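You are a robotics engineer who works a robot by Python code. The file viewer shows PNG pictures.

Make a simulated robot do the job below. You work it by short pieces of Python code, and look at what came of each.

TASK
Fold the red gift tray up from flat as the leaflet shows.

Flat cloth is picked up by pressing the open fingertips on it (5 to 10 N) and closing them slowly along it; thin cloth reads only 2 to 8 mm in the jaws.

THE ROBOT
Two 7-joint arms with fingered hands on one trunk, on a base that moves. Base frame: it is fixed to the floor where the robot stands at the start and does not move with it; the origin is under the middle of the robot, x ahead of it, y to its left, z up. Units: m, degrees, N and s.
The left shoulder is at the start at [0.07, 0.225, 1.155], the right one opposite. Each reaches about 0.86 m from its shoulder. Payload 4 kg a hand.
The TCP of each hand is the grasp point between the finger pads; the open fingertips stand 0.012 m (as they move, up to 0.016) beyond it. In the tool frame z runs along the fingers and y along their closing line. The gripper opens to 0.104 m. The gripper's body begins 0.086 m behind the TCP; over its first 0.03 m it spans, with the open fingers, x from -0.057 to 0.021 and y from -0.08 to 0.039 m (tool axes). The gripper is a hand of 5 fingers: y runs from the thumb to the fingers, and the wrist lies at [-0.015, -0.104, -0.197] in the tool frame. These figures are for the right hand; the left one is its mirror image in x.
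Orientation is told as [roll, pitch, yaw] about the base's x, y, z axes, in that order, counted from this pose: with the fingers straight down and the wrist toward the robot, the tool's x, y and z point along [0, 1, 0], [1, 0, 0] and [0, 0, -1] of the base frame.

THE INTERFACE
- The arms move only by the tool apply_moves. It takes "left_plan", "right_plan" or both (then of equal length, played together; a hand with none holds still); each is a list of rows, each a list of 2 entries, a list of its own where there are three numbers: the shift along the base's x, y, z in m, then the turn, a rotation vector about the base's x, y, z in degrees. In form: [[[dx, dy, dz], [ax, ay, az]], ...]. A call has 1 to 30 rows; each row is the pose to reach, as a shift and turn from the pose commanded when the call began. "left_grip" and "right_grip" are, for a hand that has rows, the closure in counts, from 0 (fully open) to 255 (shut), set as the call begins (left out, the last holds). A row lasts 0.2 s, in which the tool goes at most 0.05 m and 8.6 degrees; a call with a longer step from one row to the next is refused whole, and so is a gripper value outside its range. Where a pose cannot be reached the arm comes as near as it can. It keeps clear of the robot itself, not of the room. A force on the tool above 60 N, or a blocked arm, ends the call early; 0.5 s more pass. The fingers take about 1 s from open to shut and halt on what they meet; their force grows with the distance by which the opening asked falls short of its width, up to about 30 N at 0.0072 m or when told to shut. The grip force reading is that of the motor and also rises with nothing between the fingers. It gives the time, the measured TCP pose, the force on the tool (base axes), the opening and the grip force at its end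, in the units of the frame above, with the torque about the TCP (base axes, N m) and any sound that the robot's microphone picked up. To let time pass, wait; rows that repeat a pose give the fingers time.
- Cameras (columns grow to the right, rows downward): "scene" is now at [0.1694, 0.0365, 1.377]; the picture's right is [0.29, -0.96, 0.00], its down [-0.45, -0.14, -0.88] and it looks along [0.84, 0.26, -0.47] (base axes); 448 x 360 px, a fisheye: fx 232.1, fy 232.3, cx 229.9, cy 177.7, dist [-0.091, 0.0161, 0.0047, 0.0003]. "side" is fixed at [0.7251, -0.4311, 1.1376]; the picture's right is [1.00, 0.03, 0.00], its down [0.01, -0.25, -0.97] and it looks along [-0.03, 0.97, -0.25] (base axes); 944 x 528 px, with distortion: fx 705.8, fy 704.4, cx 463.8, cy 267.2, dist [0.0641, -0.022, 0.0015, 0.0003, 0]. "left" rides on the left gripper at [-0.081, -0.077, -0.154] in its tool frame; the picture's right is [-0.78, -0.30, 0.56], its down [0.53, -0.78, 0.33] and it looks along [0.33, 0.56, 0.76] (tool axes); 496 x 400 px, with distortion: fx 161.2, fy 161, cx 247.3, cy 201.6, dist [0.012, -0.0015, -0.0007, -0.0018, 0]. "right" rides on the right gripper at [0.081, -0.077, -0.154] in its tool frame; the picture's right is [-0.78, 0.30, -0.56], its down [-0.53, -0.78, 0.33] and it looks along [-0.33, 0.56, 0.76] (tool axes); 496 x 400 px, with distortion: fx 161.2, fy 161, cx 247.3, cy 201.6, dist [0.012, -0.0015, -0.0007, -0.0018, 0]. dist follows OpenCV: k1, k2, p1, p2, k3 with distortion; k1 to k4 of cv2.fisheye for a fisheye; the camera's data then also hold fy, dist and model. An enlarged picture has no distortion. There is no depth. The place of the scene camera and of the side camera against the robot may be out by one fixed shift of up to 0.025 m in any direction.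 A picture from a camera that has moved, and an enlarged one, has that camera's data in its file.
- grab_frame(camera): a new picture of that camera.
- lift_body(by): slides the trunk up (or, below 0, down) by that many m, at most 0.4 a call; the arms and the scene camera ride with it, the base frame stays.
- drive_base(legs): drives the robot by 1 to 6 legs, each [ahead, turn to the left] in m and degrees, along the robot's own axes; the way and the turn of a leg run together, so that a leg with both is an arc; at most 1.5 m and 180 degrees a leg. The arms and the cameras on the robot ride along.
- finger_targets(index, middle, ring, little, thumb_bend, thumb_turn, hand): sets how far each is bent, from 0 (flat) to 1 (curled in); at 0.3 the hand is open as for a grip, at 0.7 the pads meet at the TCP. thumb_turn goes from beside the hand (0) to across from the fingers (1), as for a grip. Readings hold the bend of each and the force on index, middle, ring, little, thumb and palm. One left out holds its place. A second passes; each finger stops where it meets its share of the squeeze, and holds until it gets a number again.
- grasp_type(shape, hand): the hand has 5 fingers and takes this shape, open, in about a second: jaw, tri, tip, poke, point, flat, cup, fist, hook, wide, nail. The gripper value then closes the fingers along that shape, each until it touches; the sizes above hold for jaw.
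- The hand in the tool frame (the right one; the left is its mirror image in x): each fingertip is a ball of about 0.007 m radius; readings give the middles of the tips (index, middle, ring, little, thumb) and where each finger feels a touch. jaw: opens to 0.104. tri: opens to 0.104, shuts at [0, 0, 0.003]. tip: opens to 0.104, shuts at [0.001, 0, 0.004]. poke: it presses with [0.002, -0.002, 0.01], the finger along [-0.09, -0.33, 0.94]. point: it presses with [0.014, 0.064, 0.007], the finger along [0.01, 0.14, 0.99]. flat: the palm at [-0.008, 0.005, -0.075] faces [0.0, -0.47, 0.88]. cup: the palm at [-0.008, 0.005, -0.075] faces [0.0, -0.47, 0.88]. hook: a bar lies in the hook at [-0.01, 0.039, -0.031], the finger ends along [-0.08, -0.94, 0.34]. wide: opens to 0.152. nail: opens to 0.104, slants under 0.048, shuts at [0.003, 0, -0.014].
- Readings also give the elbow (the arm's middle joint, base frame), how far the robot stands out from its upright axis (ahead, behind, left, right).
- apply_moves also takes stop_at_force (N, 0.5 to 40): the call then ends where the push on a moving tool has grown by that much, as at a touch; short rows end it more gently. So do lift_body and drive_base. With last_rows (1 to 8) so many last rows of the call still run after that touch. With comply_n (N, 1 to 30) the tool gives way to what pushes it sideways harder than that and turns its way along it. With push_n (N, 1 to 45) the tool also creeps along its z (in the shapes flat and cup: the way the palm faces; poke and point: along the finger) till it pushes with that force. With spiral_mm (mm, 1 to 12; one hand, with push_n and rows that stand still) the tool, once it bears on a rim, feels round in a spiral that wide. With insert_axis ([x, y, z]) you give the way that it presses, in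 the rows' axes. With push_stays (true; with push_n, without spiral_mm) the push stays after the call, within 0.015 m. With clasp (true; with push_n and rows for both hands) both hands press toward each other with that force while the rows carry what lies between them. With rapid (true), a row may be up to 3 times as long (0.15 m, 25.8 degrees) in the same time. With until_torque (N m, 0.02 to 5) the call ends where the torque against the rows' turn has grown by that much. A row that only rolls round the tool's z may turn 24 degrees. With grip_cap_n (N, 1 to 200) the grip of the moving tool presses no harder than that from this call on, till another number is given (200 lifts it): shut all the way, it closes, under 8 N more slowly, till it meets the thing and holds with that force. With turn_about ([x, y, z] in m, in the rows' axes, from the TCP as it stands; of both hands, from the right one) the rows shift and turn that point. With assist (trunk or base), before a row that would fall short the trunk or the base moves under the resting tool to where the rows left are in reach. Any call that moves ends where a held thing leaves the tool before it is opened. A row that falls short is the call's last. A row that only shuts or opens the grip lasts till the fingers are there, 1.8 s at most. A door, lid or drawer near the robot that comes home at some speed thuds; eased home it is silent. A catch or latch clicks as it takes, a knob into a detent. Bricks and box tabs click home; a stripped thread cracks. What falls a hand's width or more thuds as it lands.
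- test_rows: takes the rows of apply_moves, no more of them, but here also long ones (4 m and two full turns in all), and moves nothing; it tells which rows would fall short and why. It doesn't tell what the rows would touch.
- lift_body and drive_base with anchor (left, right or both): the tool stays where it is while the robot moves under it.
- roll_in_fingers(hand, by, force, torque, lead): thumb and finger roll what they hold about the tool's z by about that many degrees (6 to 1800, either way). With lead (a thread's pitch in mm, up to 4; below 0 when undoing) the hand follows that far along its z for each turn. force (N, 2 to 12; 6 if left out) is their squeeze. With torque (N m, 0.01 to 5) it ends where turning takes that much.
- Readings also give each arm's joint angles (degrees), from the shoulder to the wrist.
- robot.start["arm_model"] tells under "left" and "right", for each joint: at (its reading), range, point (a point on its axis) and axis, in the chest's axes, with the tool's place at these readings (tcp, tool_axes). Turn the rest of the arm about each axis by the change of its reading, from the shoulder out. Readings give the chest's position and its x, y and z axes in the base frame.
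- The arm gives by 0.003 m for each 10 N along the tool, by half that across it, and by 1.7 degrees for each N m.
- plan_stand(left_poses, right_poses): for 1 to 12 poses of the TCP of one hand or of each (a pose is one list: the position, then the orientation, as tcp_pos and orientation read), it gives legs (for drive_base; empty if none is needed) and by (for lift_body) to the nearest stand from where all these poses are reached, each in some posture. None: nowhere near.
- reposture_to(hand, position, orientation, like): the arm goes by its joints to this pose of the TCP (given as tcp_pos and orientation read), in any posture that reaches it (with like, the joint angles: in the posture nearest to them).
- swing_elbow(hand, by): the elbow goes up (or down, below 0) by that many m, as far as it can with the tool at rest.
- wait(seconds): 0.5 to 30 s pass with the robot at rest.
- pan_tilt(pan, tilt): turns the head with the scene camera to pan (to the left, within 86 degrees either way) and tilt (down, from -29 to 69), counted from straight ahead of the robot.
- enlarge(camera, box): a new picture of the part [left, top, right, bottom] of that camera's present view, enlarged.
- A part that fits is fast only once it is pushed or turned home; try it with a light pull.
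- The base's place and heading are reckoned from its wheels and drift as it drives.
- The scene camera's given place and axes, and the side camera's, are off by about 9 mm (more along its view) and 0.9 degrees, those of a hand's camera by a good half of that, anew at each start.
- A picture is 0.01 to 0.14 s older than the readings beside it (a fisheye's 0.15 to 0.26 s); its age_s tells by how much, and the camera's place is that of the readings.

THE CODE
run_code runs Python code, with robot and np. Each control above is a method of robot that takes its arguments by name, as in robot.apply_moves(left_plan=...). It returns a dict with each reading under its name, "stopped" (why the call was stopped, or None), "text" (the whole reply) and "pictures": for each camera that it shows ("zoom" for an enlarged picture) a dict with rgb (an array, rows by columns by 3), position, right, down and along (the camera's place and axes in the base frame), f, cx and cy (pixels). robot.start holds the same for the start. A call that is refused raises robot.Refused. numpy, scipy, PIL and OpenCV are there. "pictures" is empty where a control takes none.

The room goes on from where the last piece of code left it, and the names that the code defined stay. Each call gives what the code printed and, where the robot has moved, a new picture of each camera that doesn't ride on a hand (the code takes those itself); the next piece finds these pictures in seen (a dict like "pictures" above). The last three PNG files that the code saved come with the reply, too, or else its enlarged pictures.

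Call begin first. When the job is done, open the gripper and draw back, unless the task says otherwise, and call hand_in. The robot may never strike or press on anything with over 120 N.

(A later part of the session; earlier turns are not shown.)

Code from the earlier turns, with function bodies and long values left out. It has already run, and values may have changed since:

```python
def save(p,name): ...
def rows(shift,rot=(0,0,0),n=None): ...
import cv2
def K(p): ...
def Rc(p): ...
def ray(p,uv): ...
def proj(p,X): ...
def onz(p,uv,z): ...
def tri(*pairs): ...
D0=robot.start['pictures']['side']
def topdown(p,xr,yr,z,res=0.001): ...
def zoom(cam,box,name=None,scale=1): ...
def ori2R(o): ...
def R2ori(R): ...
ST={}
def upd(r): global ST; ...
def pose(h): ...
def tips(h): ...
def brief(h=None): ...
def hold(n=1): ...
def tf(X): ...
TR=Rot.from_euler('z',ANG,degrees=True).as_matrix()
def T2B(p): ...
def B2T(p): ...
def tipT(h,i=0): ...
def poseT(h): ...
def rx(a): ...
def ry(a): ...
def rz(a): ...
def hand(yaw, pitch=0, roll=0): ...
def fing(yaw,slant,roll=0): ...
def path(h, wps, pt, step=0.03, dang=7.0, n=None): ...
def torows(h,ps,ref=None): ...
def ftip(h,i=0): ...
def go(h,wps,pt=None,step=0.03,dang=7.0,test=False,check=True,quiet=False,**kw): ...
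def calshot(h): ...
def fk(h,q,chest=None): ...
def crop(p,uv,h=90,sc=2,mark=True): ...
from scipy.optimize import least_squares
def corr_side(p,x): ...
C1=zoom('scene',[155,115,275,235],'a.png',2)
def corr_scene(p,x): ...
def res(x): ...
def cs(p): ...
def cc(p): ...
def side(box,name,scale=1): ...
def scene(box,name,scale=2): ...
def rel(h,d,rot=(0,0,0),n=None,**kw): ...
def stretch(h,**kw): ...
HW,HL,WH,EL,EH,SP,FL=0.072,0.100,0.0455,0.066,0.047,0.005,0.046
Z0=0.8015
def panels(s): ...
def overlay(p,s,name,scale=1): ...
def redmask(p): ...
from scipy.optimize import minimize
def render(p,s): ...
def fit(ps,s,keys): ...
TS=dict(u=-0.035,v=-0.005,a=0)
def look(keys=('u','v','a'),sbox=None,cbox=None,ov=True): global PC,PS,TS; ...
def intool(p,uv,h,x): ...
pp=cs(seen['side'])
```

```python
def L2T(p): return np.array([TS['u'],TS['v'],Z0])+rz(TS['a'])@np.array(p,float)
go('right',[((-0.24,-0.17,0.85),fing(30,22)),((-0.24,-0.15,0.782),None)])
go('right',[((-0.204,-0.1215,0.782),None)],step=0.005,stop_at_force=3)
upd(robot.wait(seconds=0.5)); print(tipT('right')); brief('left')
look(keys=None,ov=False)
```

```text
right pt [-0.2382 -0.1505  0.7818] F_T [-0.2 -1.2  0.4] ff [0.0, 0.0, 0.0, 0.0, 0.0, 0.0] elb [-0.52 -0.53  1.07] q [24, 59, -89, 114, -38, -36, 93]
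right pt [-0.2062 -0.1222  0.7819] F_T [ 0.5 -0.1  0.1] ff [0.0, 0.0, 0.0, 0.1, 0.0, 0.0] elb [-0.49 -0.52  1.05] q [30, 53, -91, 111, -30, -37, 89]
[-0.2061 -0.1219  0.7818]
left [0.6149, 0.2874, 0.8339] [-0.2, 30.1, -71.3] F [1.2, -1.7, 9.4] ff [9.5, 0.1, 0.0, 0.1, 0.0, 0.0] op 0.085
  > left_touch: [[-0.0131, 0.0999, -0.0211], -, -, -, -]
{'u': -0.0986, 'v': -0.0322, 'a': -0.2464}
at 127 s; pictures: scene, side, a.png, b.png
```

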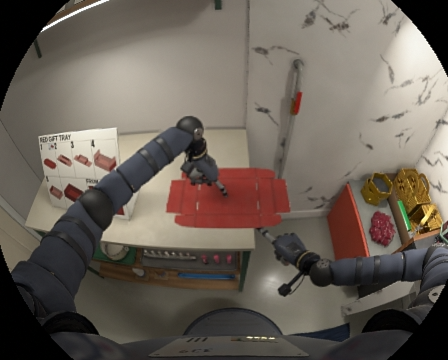

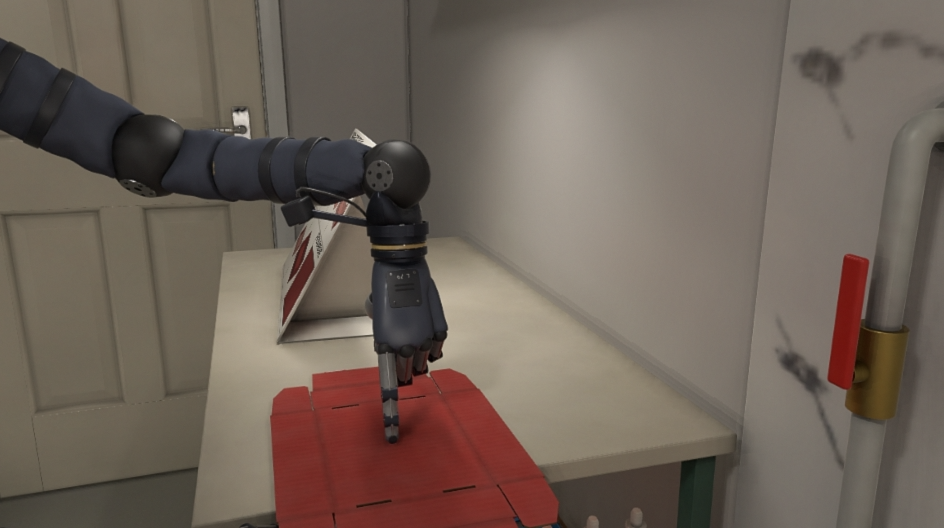

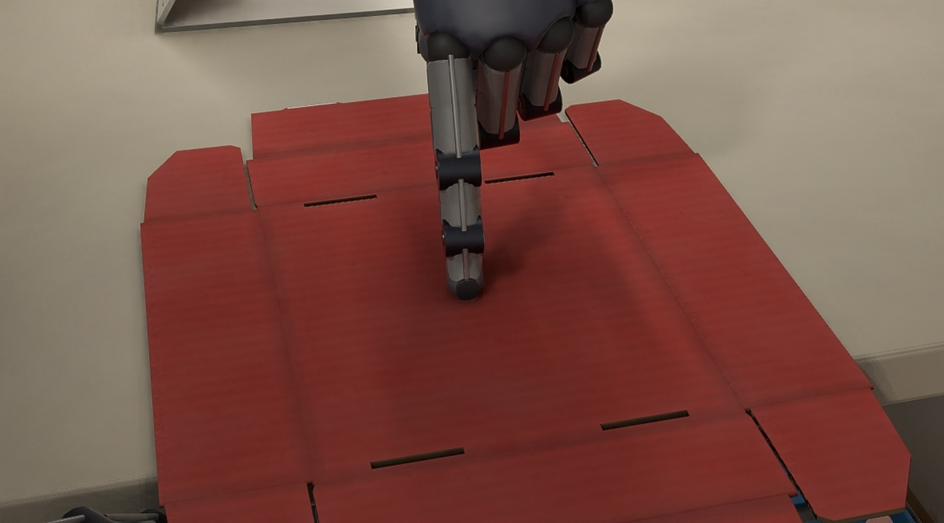

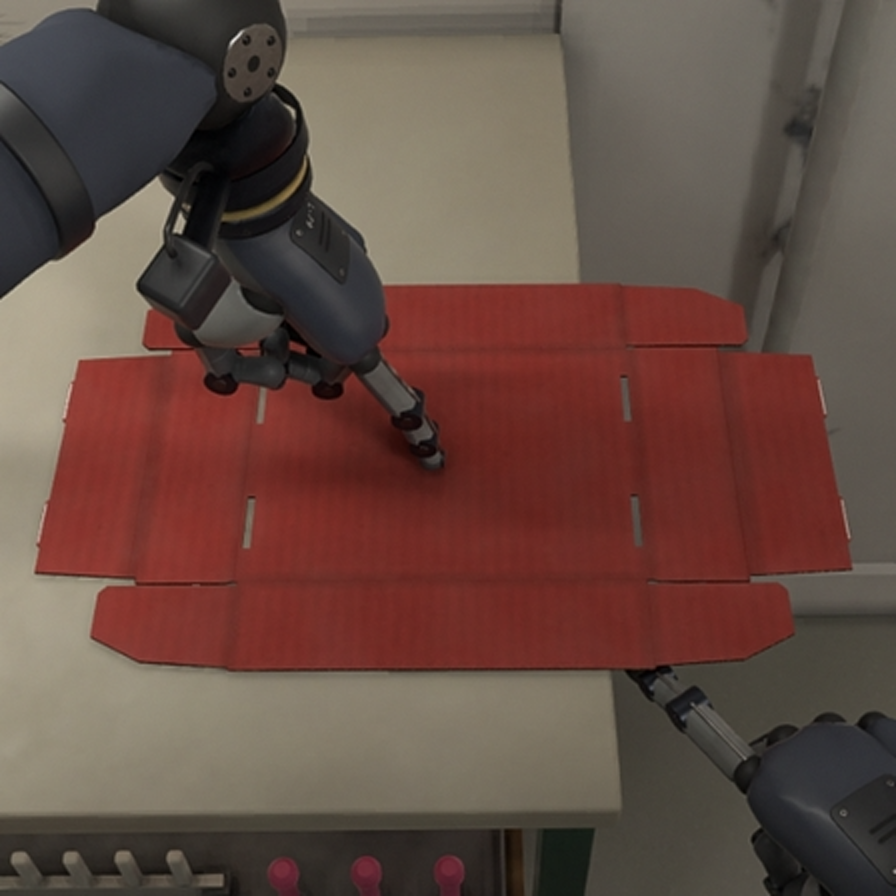

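```python
TS=fit([PS,PC],TS,['u','v','a']); print(TS)
def wallpt(w,th,r,dl,vv):
    su=-1 if w=='N' else 1; t=np.radians(th)
    return L2T([su*(HW+r*np.cos(t)+dl*np.sin(t)),vv,r*np.sin(t)-dl*np.cos(t)])
VV=-0.1205-TS['v']; print(VV)
go('right',[(wallpt('N',th,0.034,0.011,VV),None) for th in range(0,51,5)],step=0.004,stop_at_force=8)
brief('left')
TS['wN']=50
look(keys=('u','v','a','wN'))
```

```text
{'u': -0.097, 'v': -0.0279, 'a': -0.6809}
-0.09259999999999999
right pt [-0.1999 -0.1168  0.8217] F_T [-2.4  0.9 -1.8] ff [2.3, 0.1, 0.0, 0.2, 0.0, 0.0] elb [-0.48 -0.52  1.07] q [34, 56, -91, 118, -22, -40, 82]
left [0.6154, 0.2879, 0.8337] [-0.1, 30.1, -71.2] F [1.6, -1.7, 9.4] ff [10.1, 0.0, 0.1, 0.0, 0.1, 0.1] op 0.0856
  > left_touch: [[-0.0119, 0.098, -0.0202], -, -, -, -]
  > right_touch: [[0.0056, 0.1007, -0.0328], -, -, -, -]
{'u': -0.0942, 'v': -0.0359, 'a': 2.0386, 'wN': 29.7343}
at 131 s; pictures: scene, side, a.png, b.png
```

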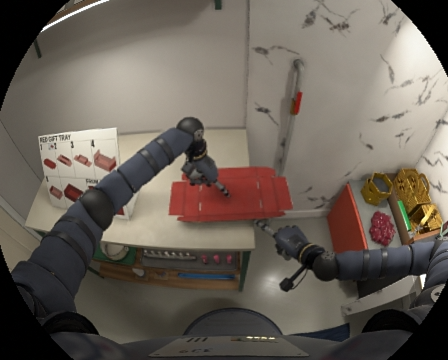

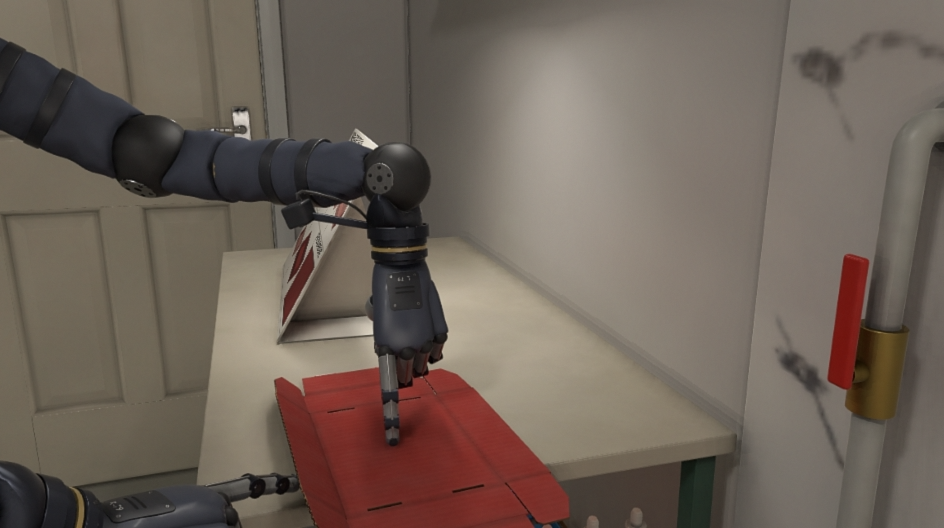

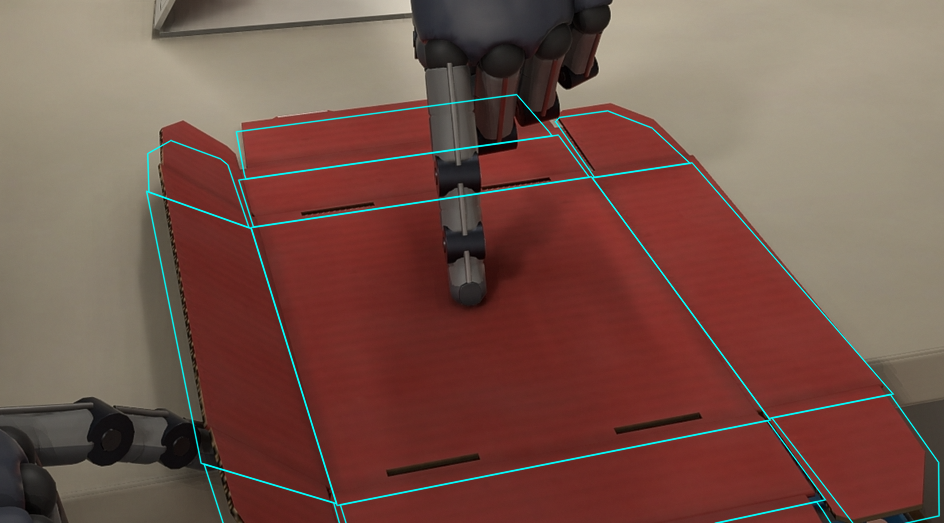

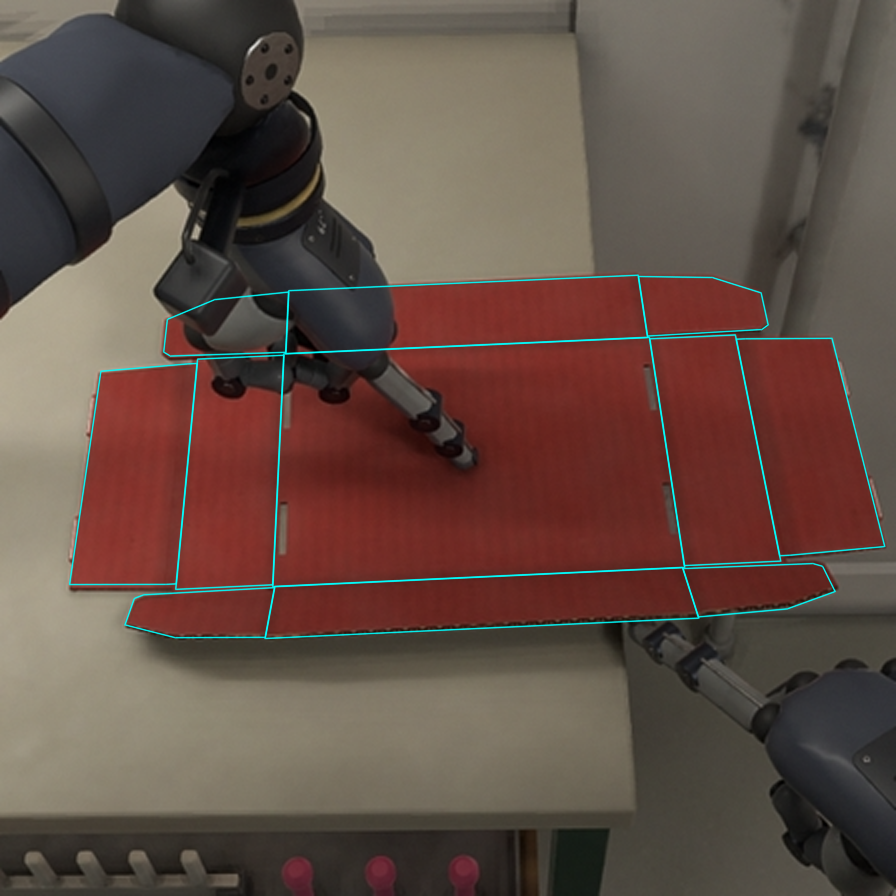

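```python
t0=dict(TS,wN=48)
print(fit([PS],t0,['u','v','a','wN'])); print(fit([PC],t0,['u','v','a']))
print(B2T(onz(PC,np.array([(577,37),(594,272),(628,650),(636,805),(300,812),(20,815)])/2,0.8)))
print(ST['robot x, y, heading'],ST['chest position'],ST['chest axes'],ST['head pan, tilt'])
for k in ['position','right','along']: print(C1[k],robot.grab_frame(camera='scene')['pictures']['scene'][k],robot.grab_frame(camera='scene')['pictures']['scene'][k])
print(B2T(onz(PS,[(252+0,114)],0.802)))
```

```text
{'u': -0.0935, 'v': -0.0279, 'a': 1.0115, 'wN': 37.8413}
{'u': -0.1058, 'v': -0.0365, 'a': 3.3034, 'wN': 48}
[[ 0.2364 -0.1076  0.8   ]
 [ 0.0303 -0.1065  0.8   ]
 [-0.2059 -0.1083  0.8   ]
 [-0.2801 -0.1063  0.8   ]
 [-0.2812  0.0405  0.8   ]
 [-0.2808  0.1635  0.8   ]]
[0.1056, -0.0031, 19.0] [0.1022, -0.0009, 1.2366] [[0.9456, 0.3253, 0.001], [-0.3253, 0.9456, 0.0003], [-0.0009, -0.0006, 1.0]] [0.0, 50.0]
[0.2455 0.0485 1.4159] [0.2447 0.0478 1.4152] [0.2447 0.0478 1.4152]
[ 0.326  -0.9454 -0.0002] [ 0.3257 -0.9455 -0.0004] [ 0.3257 -0.9455 -0.0004]
[ 0.6074  0.2096 -0.7662] [ 0.6079  0.2098 -0.7658] [ 0.6079  0.2098 -0.7658]
[-0.158   0.1772  0.802 ]
at 131 s; pictures: none, as the robot has not moved
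```

```python
def feats(s):
    pn=panels(s); f={}
    R=rz(s['a']); t=np.array([s['u'],s['v'],Z0+0.0005])
    for w,su in (('N',-1),('F',1)):
        for e,sv in (('L',1),('R',-1)):
            f['s'+w+e]=t+R@np.array([su*0.0378,sv*0.096,0])
            f['b'+w+e]=t+R@np.array([su*HW,sv*HL,0])
            f['w'+w+e]=pn['w'+w][2 if e=='L' else 3]
            f['e'+w+e]=pn['e'+w+e][3]; f['c'+w+e]=pn['e'+w+e][4]; f['i'+w+e]=pn['e'+w+e][2]
            f['E'+w+e]=pn['E'+e][3 if w=='N' else 2]
            f['f'+w+e]=pn['f'+e][4 if w=='N' else 3]
    return f
def pfit(keys,sp={},cp={},cscale=2,s0=None,extra=[],set_=True):
    global TS
    s=dict(s0 or TS)
    def res(x):
        t=dict(s); t.update(zip(keys,x)); f=feats(t); r=[]
        for k,uv in sp.items(): r.append((proj(PS,T2B(f[k]))[0]-np.array(uv))*1000/PS['f']*0.6)
        for k,uv in cp.items(): r.append((proj(PC,T2B(f[k]))[0]-((np.array(uv)+0.5)/cscale-0.5))*1000/PC['f']*0.7)
        for p,d in extra:
            for k,uv in d.items(): r.append((proj(p,T2B(f[k]))[0]-np.array(uv))*1000/p['f']*0.3)
        return np.concatenate(r)
    sol=least_squares(res,[s.get(k,0.) for k in keys],x_scale=[0.001 if k in 'uv' else 1 for k in keys])
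    t=dict(s); t.update({k:round(float(x),4) for k,x in zip(keys,sol.x)})
    print(t,'res mm',np.round(sol.fun,1))
    if set_: TS=t
    return t
pfit(['u','v','a'],cp={'sNL':(283,528),'sFL':(287,408),'sNR':(668,507),'sFR':(650,387)})
pfit(['u','v','a'],sp={'sNR':(433,465),'sFR':(658,423),'sNL':(338,208),'sFL':(515,184)})
pfit(['u','v','a','wN'],sp={'sNR':(433,465),'sFR':(658,423),'sNL':(338,208),'sFL':(515,184),'eNL':(183,121),'cNL':(162,130)},cp={'sNL':(283,528),'sFL':(287,408),'sNR':(668,507),'sFR':(650,387),'eNL':(126,624),'eNR':(835,590)})
overlay(PS,TS,'a.png')
```

```text
{'u': -0.0956, 'v': -0.036, 'a': 2.668, 'wN': 29.7343} res mm [ 0.4  0.4  0.3 -0.7  0.1  0.3 -0.7  0. ]
{'u': -0.0945, 'v': -0.0295, 'a': 1.1108, 'wN': 29.7343} res mm [-0.1 -0.3  0.  -0.1 -0.2  0.5  0.3  0.2]
{'u': -0.0957, 'v': -0.0352, 'a': 1.6999, 'wN': 40.0931} res mm [ 0.8  3.1  1.3  2.6 -1.3  2.8 -0.5  2.  -2.5  2.6 -2.3  2.2 -1.  -0.7
  0.2 -1.8 -1.1  1.7 -0.7  1.3 -2.7 -4.  -0.9 -2. ]
at 131 s; pictures: a.png
```

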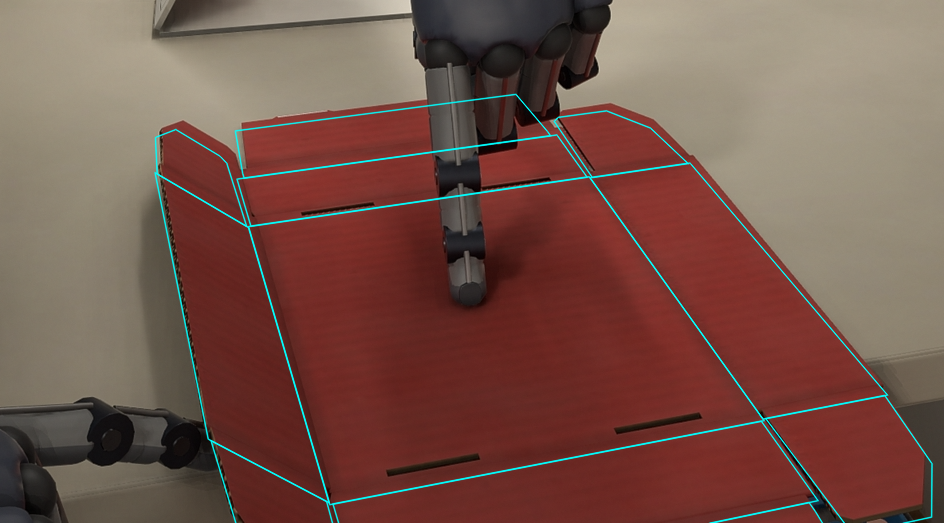

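```python
print(B2T(onz(PS,[(153,38),(943,351),(860,359)],0.8)),PS['f'],PS['cx'],PS['cy'],PS['position'])
upd(robot.wait(seconds=0.5)); print(tipT('left'),tipT('right'))
look(keys=None,ov=False)
print(proj(PS,tips('left')[0]),proj(PC,tips('left')[0])*2+0.5)
```

```text
[[-0.1968  0.298   0.8   ]
 [ 0.0563 -0.108   0.8   ]
 [ 0.026  -0.1042  0.8   ]] 1899.5 654.8 -167.8 [ 0.7243 -0.4454  1.1492]
[-0.0978 -0.0249  0.8072] [-0.2027 -0.1218  0.8131]
{'u': -0.0957, 'v': -0.0352, 'a': 1.6999, 'wN': 40.0931}
[[460.5631 281.8527]] [[435.4583 453.8383]]
at 131 s; pictures: scene, side, a.png, b.png
```

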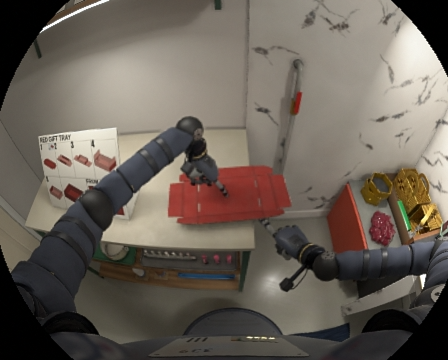

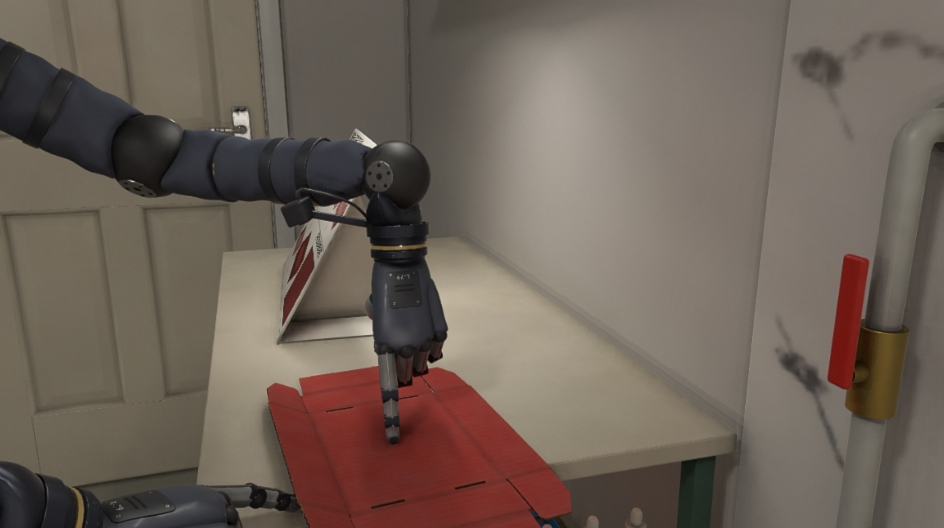

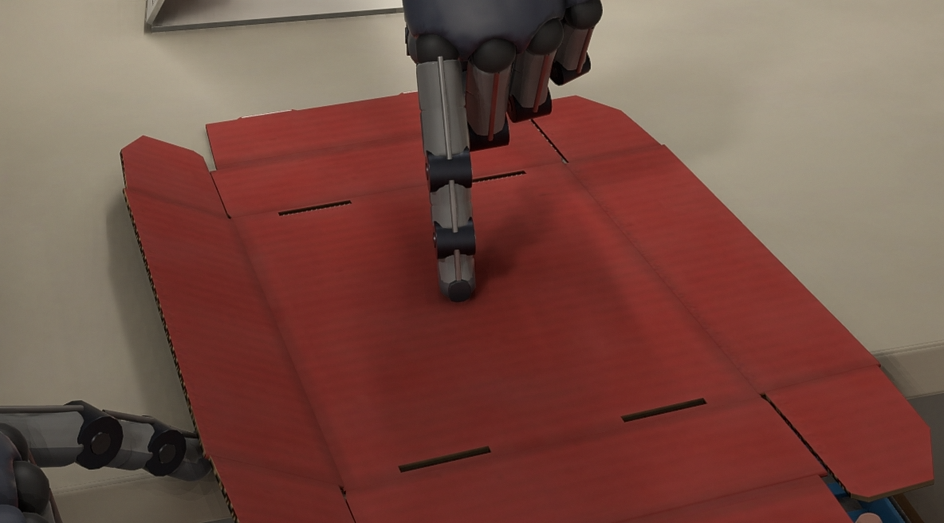

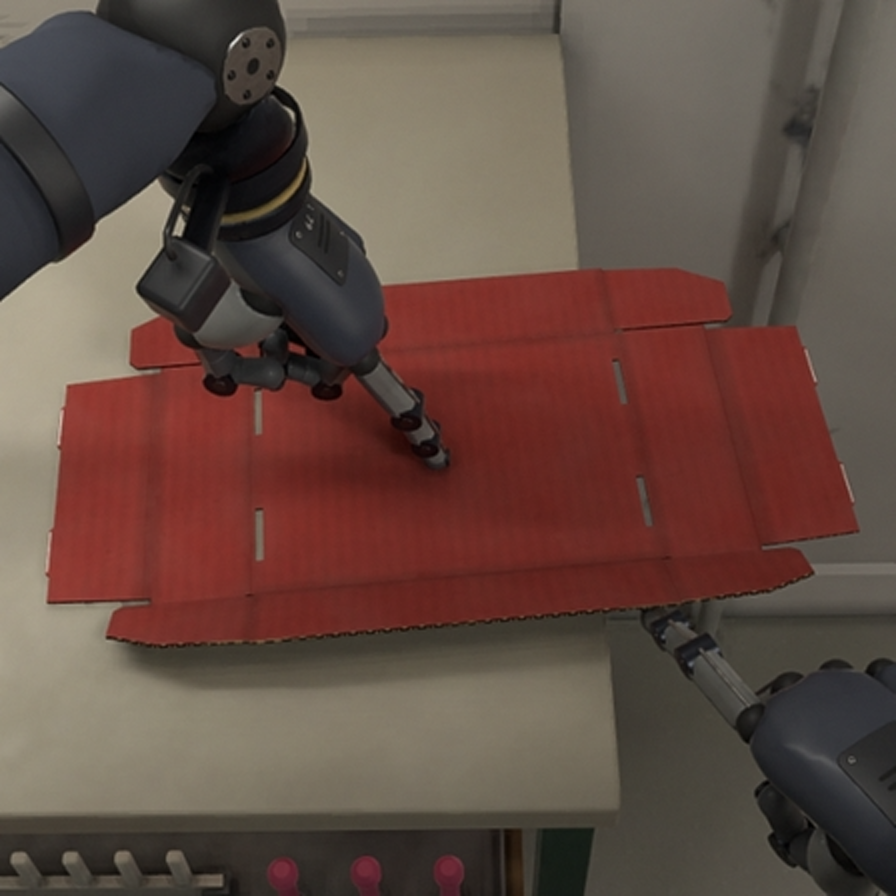

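```python
print(ST['text'])
for i in range(5):
    upd(robot.wait(seconds=0.5)); print(tipT('left'),ST['left_finger forces'][0],ST['left_wrist_force'],tipT('right'),ST['right_bend'][0],ST['right_finger forces'][0],poseT('right')[0],ST['chest position'])
```

```text
clock: 131.4
left_tcp_pos: [0.6151, 0.2866, 0.8343]
left_orientation: [-0.2, 29.8, -71.5]
left_wrist_force: [0.8, -4.2, 10.8]
left_mean force: [1.09, -3.04, 10.15]
left_still pressing with: 8
left_torque: [-1.16, -0.26, 0.01]
left_opening: 0.0851
left_gripper_force: 5.7
left_shape: fingers
left_bend: [0.01, 0.93, 0.95, 0.96, 1.0, 1.0]
left_finger forces: [10.7, 0.1, 0.0, 0.0, 0.1, 0.1]
left_fingertips: [[-0.0105, 0.0959, -0.0237], [0.009, -0.0033, -0.0471], [0.025, -0.0073, -0.0547], [0.0361, -0.0081, -0.061], [-0.0065, -0.0027, -0.0409]]
left_touch: [[-0.0125, 0.1003, -0.0207], -, -, -, -]
left_joint angles: [56.3, 13.5, -60.5, 62.1, 57.8, -86.2, -50.8]
left_elbow: [0.3341, 0.3799, 1.0663]
right_tcp_pos: [0.5209, -0.0002, 0.772]
right_orientation: [-0.1, -15.9, 48.6]
right_wrist_force: [-0.4, 0.0, -0.4]
right_mean force: [-0.9, -0.23, -0.86]
right_torque: [-0.01, 0.01, 0.02]
right_opening: 0.0798
right_gripper_force: 0.3
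right_shape: fingers
right_bend: [0.07, 0.93, 0.95, 0.96, 1.0, 1.0]
right_finger forces: [0.4, 0.1, 0.1, 0.1, 0.0, 0.1]
right_fingertips: [[0.0102, 0.0897, -0.0172], [-0.0089, -0.0039, -0.0466], [-0.0241, -0.0067, -0.0553], [-0.0365, -0.0084, -0.0617], [0.0067, -0.0019, -0.0404]]
right_touch: [[0.0066, 0.0938, -0.0234], -, -, -, -]
right_joint angles: [34.1, 56.3, -91.1, 118.0, -23.1, -40.3, 83.3]
right_elbow: [0.4344, -0.4033, 1.0703]
trunk travel left (down, up): [-0.732, 0.208]
robot x, y, heading: [0.1056, -0.0031, 19.0]
stands out: [0.645, 0.27, 0.365, 0.554]
chest position: [0.1022, -0.0015, 1.2366]
chest axes: [[0.9457, 0.3251, 0.0012], [-0.3251, 0.9457, 0.0007], [-0.0009, -0.0011, 1.0]]
head pan, tilt: [0.0, 50.0]
[-0.0996 -0.0235  0.8068] 8.3 [2.2, -0.5, 7.6] [-0.1993 -0.1189  0.8213] 0.0 2.1 [-0.2689 -0.1703  0.7706] [0.1015, -0.0001, 1.2369]
[-0.0986 -0.0245  0.807 ] 9.8 [1.3, -0.3, 10.1] [-0.201  -0.1146  0.8243] 0.0 1.1 [-0.2677 -0.1715  0.7719] [0.1012, -0.0004, 1.2371]
[-0.1002 -0.0278  0.8069] 5.9 [0.5, 2.1, 6.2] [-0.197  -0.1234  0.8188] 0.03 1.4 [-0.2679 -0.1709  0.7715] [0.1013, 0.0004, 1.2369]
[-0.1005 -0.0344  0.8059] 5.4 [1.1, 1.7, 5.6] [-0.2023 -0.1114  0.8231] 0.0 0.9 [-0.2678 -0.1716  0.7704] [0.1018, 0.0002, 1.237]
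[-0.0999 -0.0282  0.8059] 10.5 [1.3, -4.1, 9.5] [-0.1994 -0.1267  0.8155] 0.03 1.0 [-0.2691 -0.1719  0.7719] [0.1028, -0.0004, 1.2369]
at 135 s; pictures: scene, side
```

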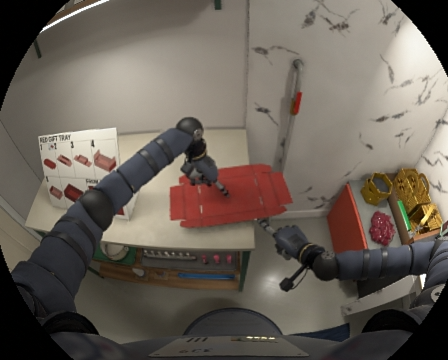

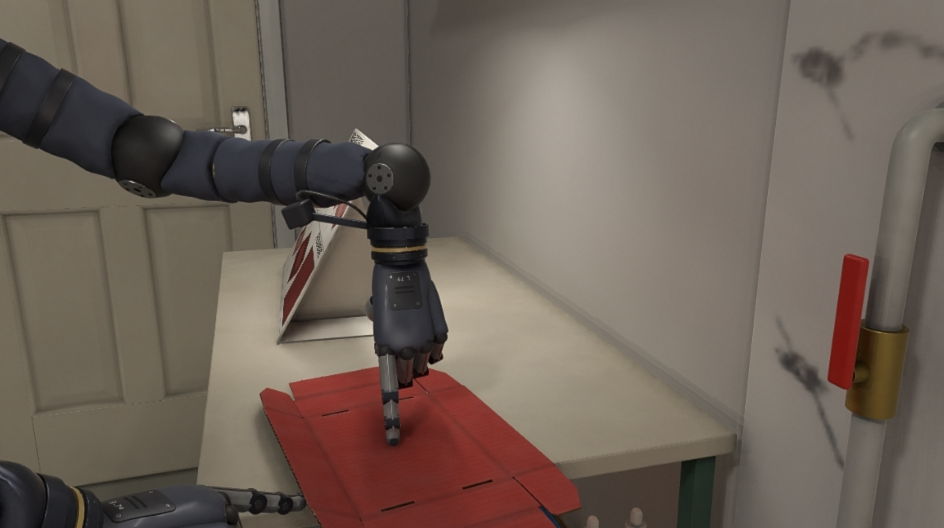

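```python
upd(robot.apply_moves(right_plan=rows(TR@np.array([-0.05,-0.04,-0.005]),n=3),left_plan=rows([0,0,0.04],n=3)))
rel('right',[0,-0.02,0.08])
for h in ['left','right']:
    upd(robot.grasp_type(shape='point',hand=h)); upd(robot.wait(seconds=0.5)); print(ST[h+'_bend'],ST[h+'_fingertips'])
TS.update(a=7,wN=20)
look(keys=('u','v','a','wN'),ov=False)
```

```text
right tcp [-0.3179 -0.2325  0.8465] F_T [ 0.8 -0.2  0.4] ff [0.0, 0.0, 0.1, 0.1, 0.1, 0.1] elb [-0.54 -0.58  1.15]
[0.29, 1.0, 1.0, 1.0, 0.99, 0.87] [[-0.0143, 0.0628, -0.0009], [0.0104, -0.0066, -0.0589], [0.0248, -0.0104, -0.0632], [0.0372, -0.0093, -0.067], [-0.0178, 0.0308, -0.0273]]
[0.29, 1.0, 1.0, 1.0, 0.99, 0.87] [[0.0133, 0.0633, -0.0001], [-0.0104, -0.0069, -0.0571], [-0.0259, -0.0086, -0.0631], [-0.0369, -0.0096, -0.0665], [0.0184, 0.0314, -0.0274]]
{'u': -0.0927, 'v': -0.0128, 'a': 8.9816, 'wN': 21.5372}
at 142 s; pictures: scene, side, a.png, b.png
```

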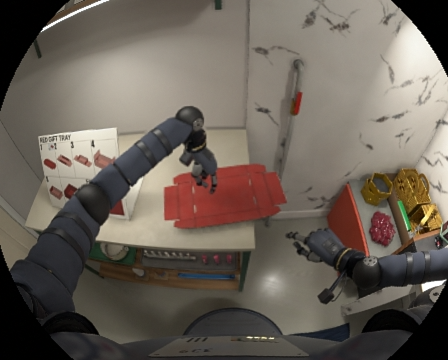

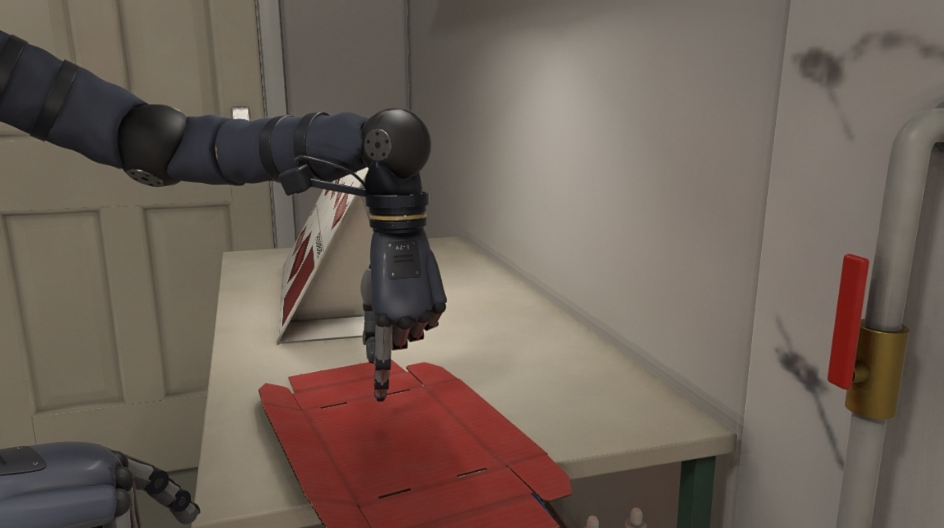

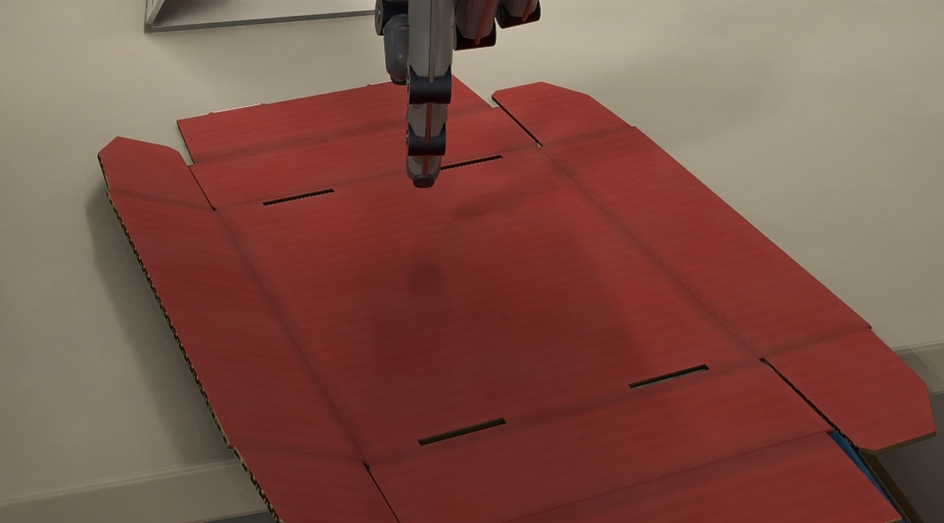

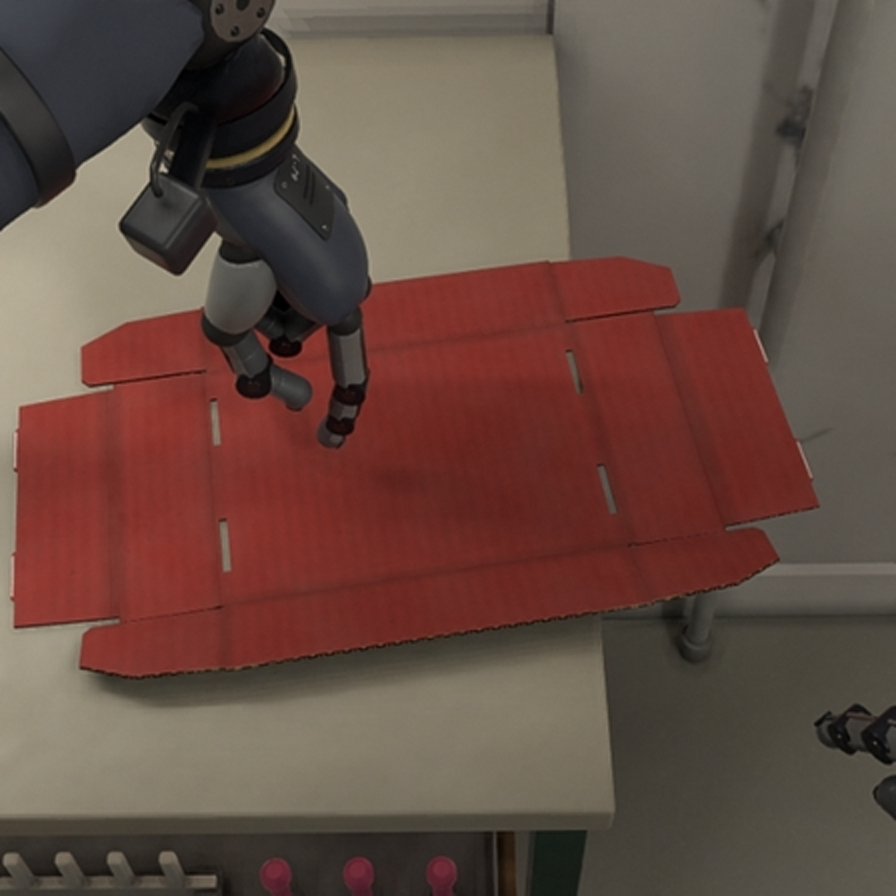

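```python
pfit(['u','v','a','wN'],sp={'sNR':(462,432),'sFR':(668,377),'sNL':(298,197),'eNL':(117,137),'cNL':(99,155),'wNR':(231,446)},cp={'sNL':(225,546),'sFL':(215,422),'sNR':(607,489),'sFR':(574,372),'eNL':(80,664),'eNR':(779,560)})
def press(h,P_,R_,F=8,above=0.03,stay=True):
    P_=np.array([P_[0],P_[1],0.802+0.0075])
    if not go(h,[(P_+[0,0,above],R_),(P_+[0,0,0.005],None)],quiet=True): return False
    go(h,[(P_-[0,0,0.008],None)],step=0.001,stop_at_force=2.5,quiet=True,check=False)
    rel(h,[0,0,0],n=6,push_n=F,**({'push_stays':True} if stay else {}))
    print(tipT(h),[l for l in ST['text'].split('\n') if '_touch' in l],ST[h+'_fingertips'][0]); return True
press('left',L2T([-0.02,0,0]),hand(-90+TS['a'],-5),F=9)
for i in range(4):
    upd(robot.wait(seconds=0.5)); print(tipT('left'),ST['left_finger forces'],ST['left_wrist_force'])
```

```text
{'u': -0.0935, 'v': -0.0138, 'a': 8.7547, 'wN': 23.8676} res mm [-0.3 -0.2  0.2  0.   0.2  0.3 -0.1  0.1 -0.2 -0.5 -0.5 -0.2  0.5 -0.8
  0.9 -0.1 -0.5 -0.3  0.1 -0.1 -0.5  1.  -0.1 -0.4]
STOPPED stopped in row 10 (left hand): the force on the tool changed by as much as was asked; the commanded pose now lies on the row's line, as far along as the tool got
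left tcp [-0.1088  0.0457  0.8002] F_T [-0.3  1.3  6.8] ff [7.2, 0.0, 0.0, 0.0, 0.1, 0.0] elb [-0.4  0.3  1. ]
[-0.1137 -0.0181  0.8076] ['left_touch: [[-0.0147, 0.064, 0.0047], -, -, -, -]'] [-0.0143, 0.0628, -0.0009]
[-0.1135 -0.0181  0.8076] [8.2, 0.1, 0.0, 0.0, 0.1, 0.1] [-0.7, 1.0, 7.5]
[-0.1135 -0.0183  0.8079] [8.5, 0.1, 0.0, 0.0, 0.0, 0.0] [-0.5, 1.8, 8.4]
[-0.1135 -0.0182  0.8079] [8.5, 0.1, 0.0, 0.0, 0.0, 0.1] [-0.9, 1.2, 8.7]
[-0.1134 -0.0184  0.8075] [8.4, 0.0, 0.1, 0.0, 0.0, 0.0] [-0.9, 1.2, 8.4]
at 150 s; pictures: scene, side
```

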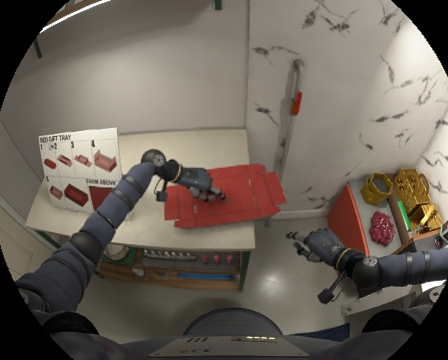

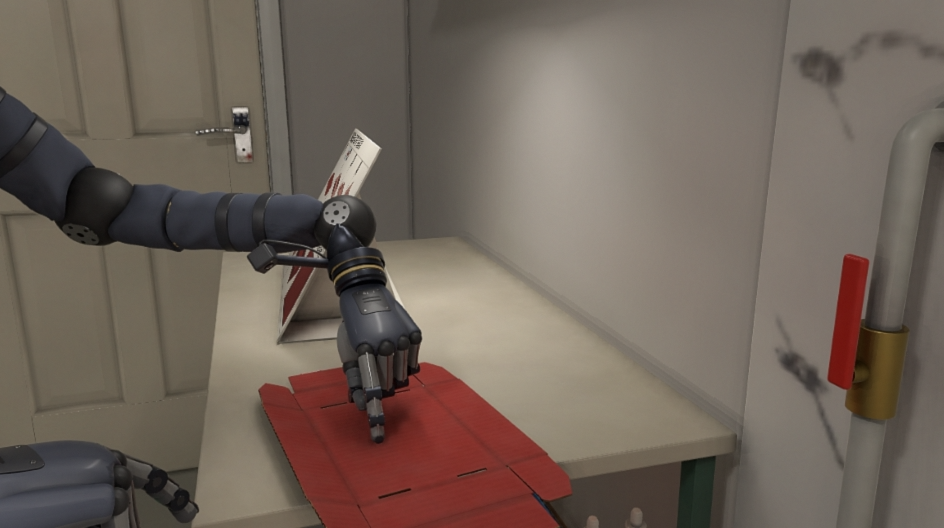

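```python
upd(robot.grasp_type(shape='flat',hand='right')); upd(robot.wait(seconds=0.8)); print(ST['right_fingertips'])
MT=ftip('right',1); A=TS['a']; RF=hand(A,-12)
go('right',[(L2T([-0.15,-0.06,0.06]),RF),(L2T([-0.135,-0.005,0.025]),RF),(L2T([-0.135,-0.005,0.0075]),RF)],pt=MT)
print(B2T(tips('right')))
look(keys=None,ov=False)
```

```text
[[0.0123, 0.0956, -0.024], [-0.0115, 0.1, -0.012], [-0.0315, 0.0976, -0.0245], [-0.0547, 0.0759, -0.0359], [0.0411, 0.0567, -0.0468]]
right pt [-0.2247 -0.0384  0.8089] F_T [ 0.7  0.8 -0.1] ff [0.0, 0.0, 0.1, 0.0, 0.0, 0.1] elb [-0.46 -0.39  0.96] q [24, 26, -89, 117, -23, -83, 83]
[[-0.2351 -0.016   0.8198]
 [-0.2229 -0.038   0.8118]
 [-0.2265 -0.059   0.8205]
 [-0.2462 -0.0856  0.8271]
 [-0.2821  0.0056  0.8337]]
{'u': -0.0935, 'v': -0.0138, 'a': 8.7547, 'wN': 23.8676}
at 154 s; pictures: scene, side, a.png, b.png
```

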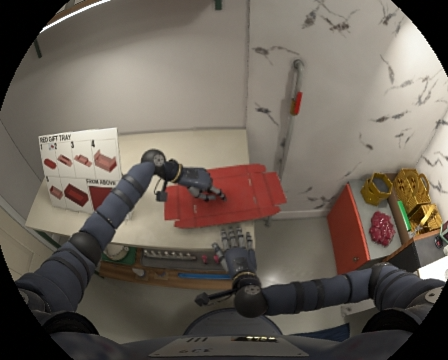

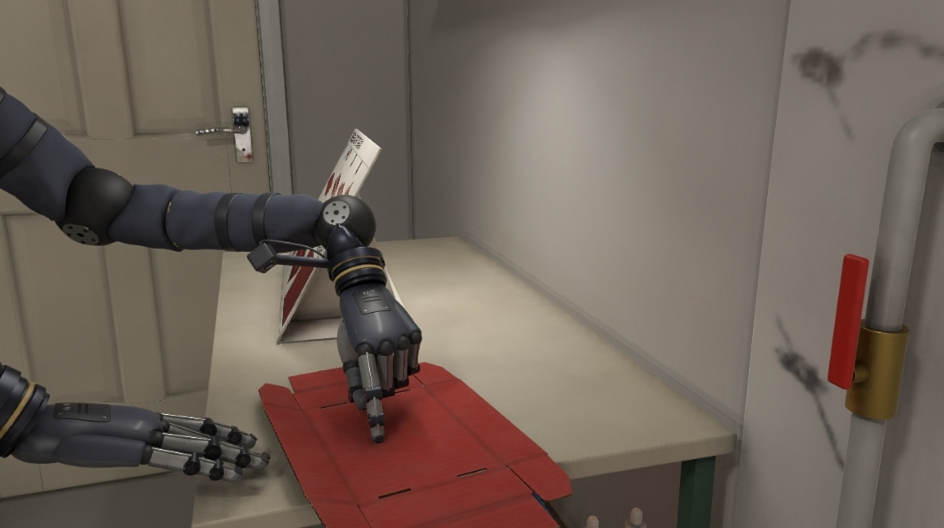

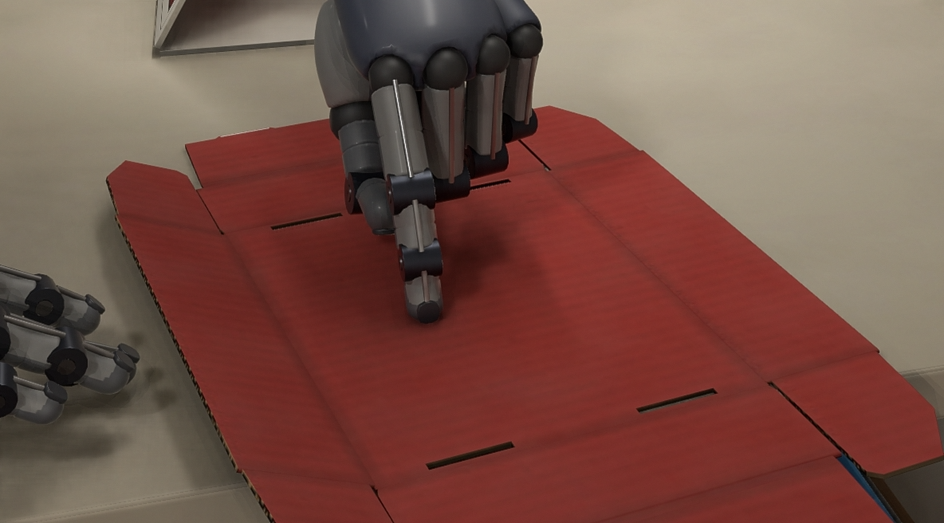

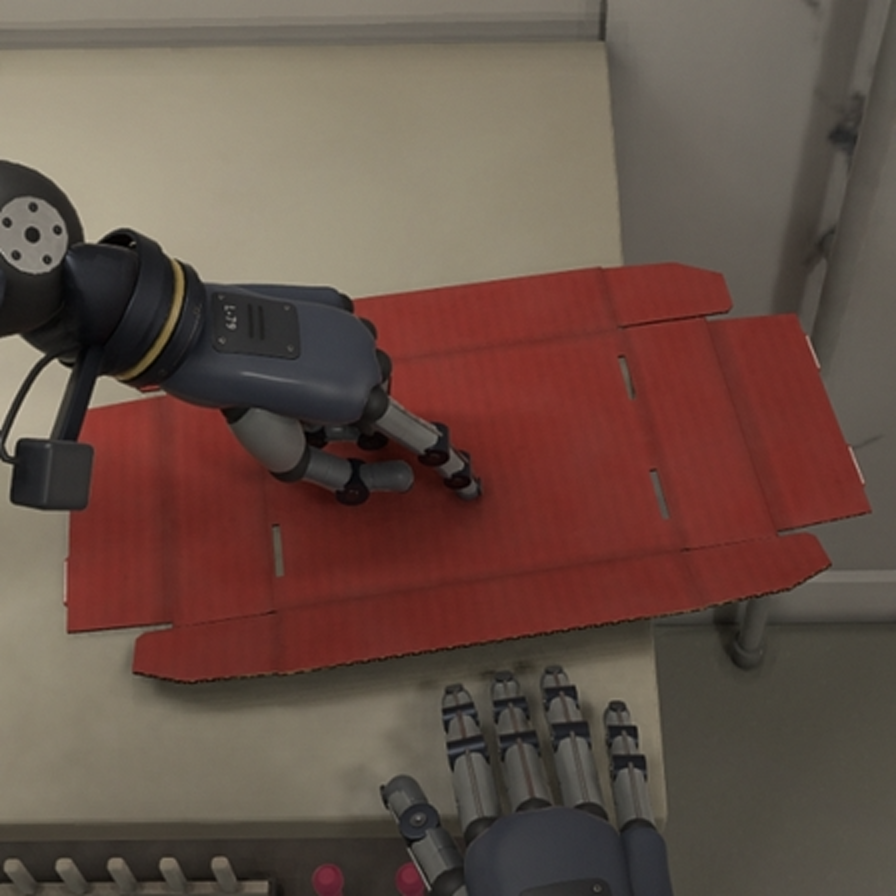

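```python
MT=ftip('right',1); print(MT)
wp=[(L2T([-0.128,-0.005,0.0068]),RF),(L2T([-0.113,-0.005,0.0068]),None),(L2T([-0.109,-0.005,0.011]),None)]+[(wallpt('N',th,0.031,0.009,-0.005),None) for th in range(42,76,5)]
go('right',wp,pt=MT,step=0.003,stop_at_force=8); brief('left'); print(B2T(tips('right')))
TS['wN']=72; look(keys=None)
```

```text
[-0.0114  0.1024 -0.0145]
right pt [-0.1826 -0.0323  0.8276] F_T [-2.4 -0.1 -2.3] ff [0.1, 3.3, 0.0, 0.1, 0.0, 0.0] elb [-0.45 -0.38  0.97] q [28, 24, -85, 115, -17, -83, 80]
left [0.6043, 0.2573, 0.8] [0.1, -6.0, -62.4] F [0.6, 2.4, 8.5] ff [8.3, 0.0, 0.0, 0.0, 0.1, 0.1] op 0.096
  > left_touch: [[-0.0146, 0.0648, 0.0056], -, -, -, -]
  > right_touch: [-, [-0.0098, 0.1107, -0.0196], -, -, -]
[[-0.1947 -0.0101  0.8354]
 [-0.1827 -0.0306  0.8335]
 [-0.1874 -0.0534  0.8324]
 [-0.2061 -0.0796  0.8434]
 [-0.2415  0.0118  0.8493]]
{'u': -0.0935, 'v': -0.0138, 'a': 8.7547, 'wN': 72}
at 159 s; pictures: scene, side, a.png, b.png
```

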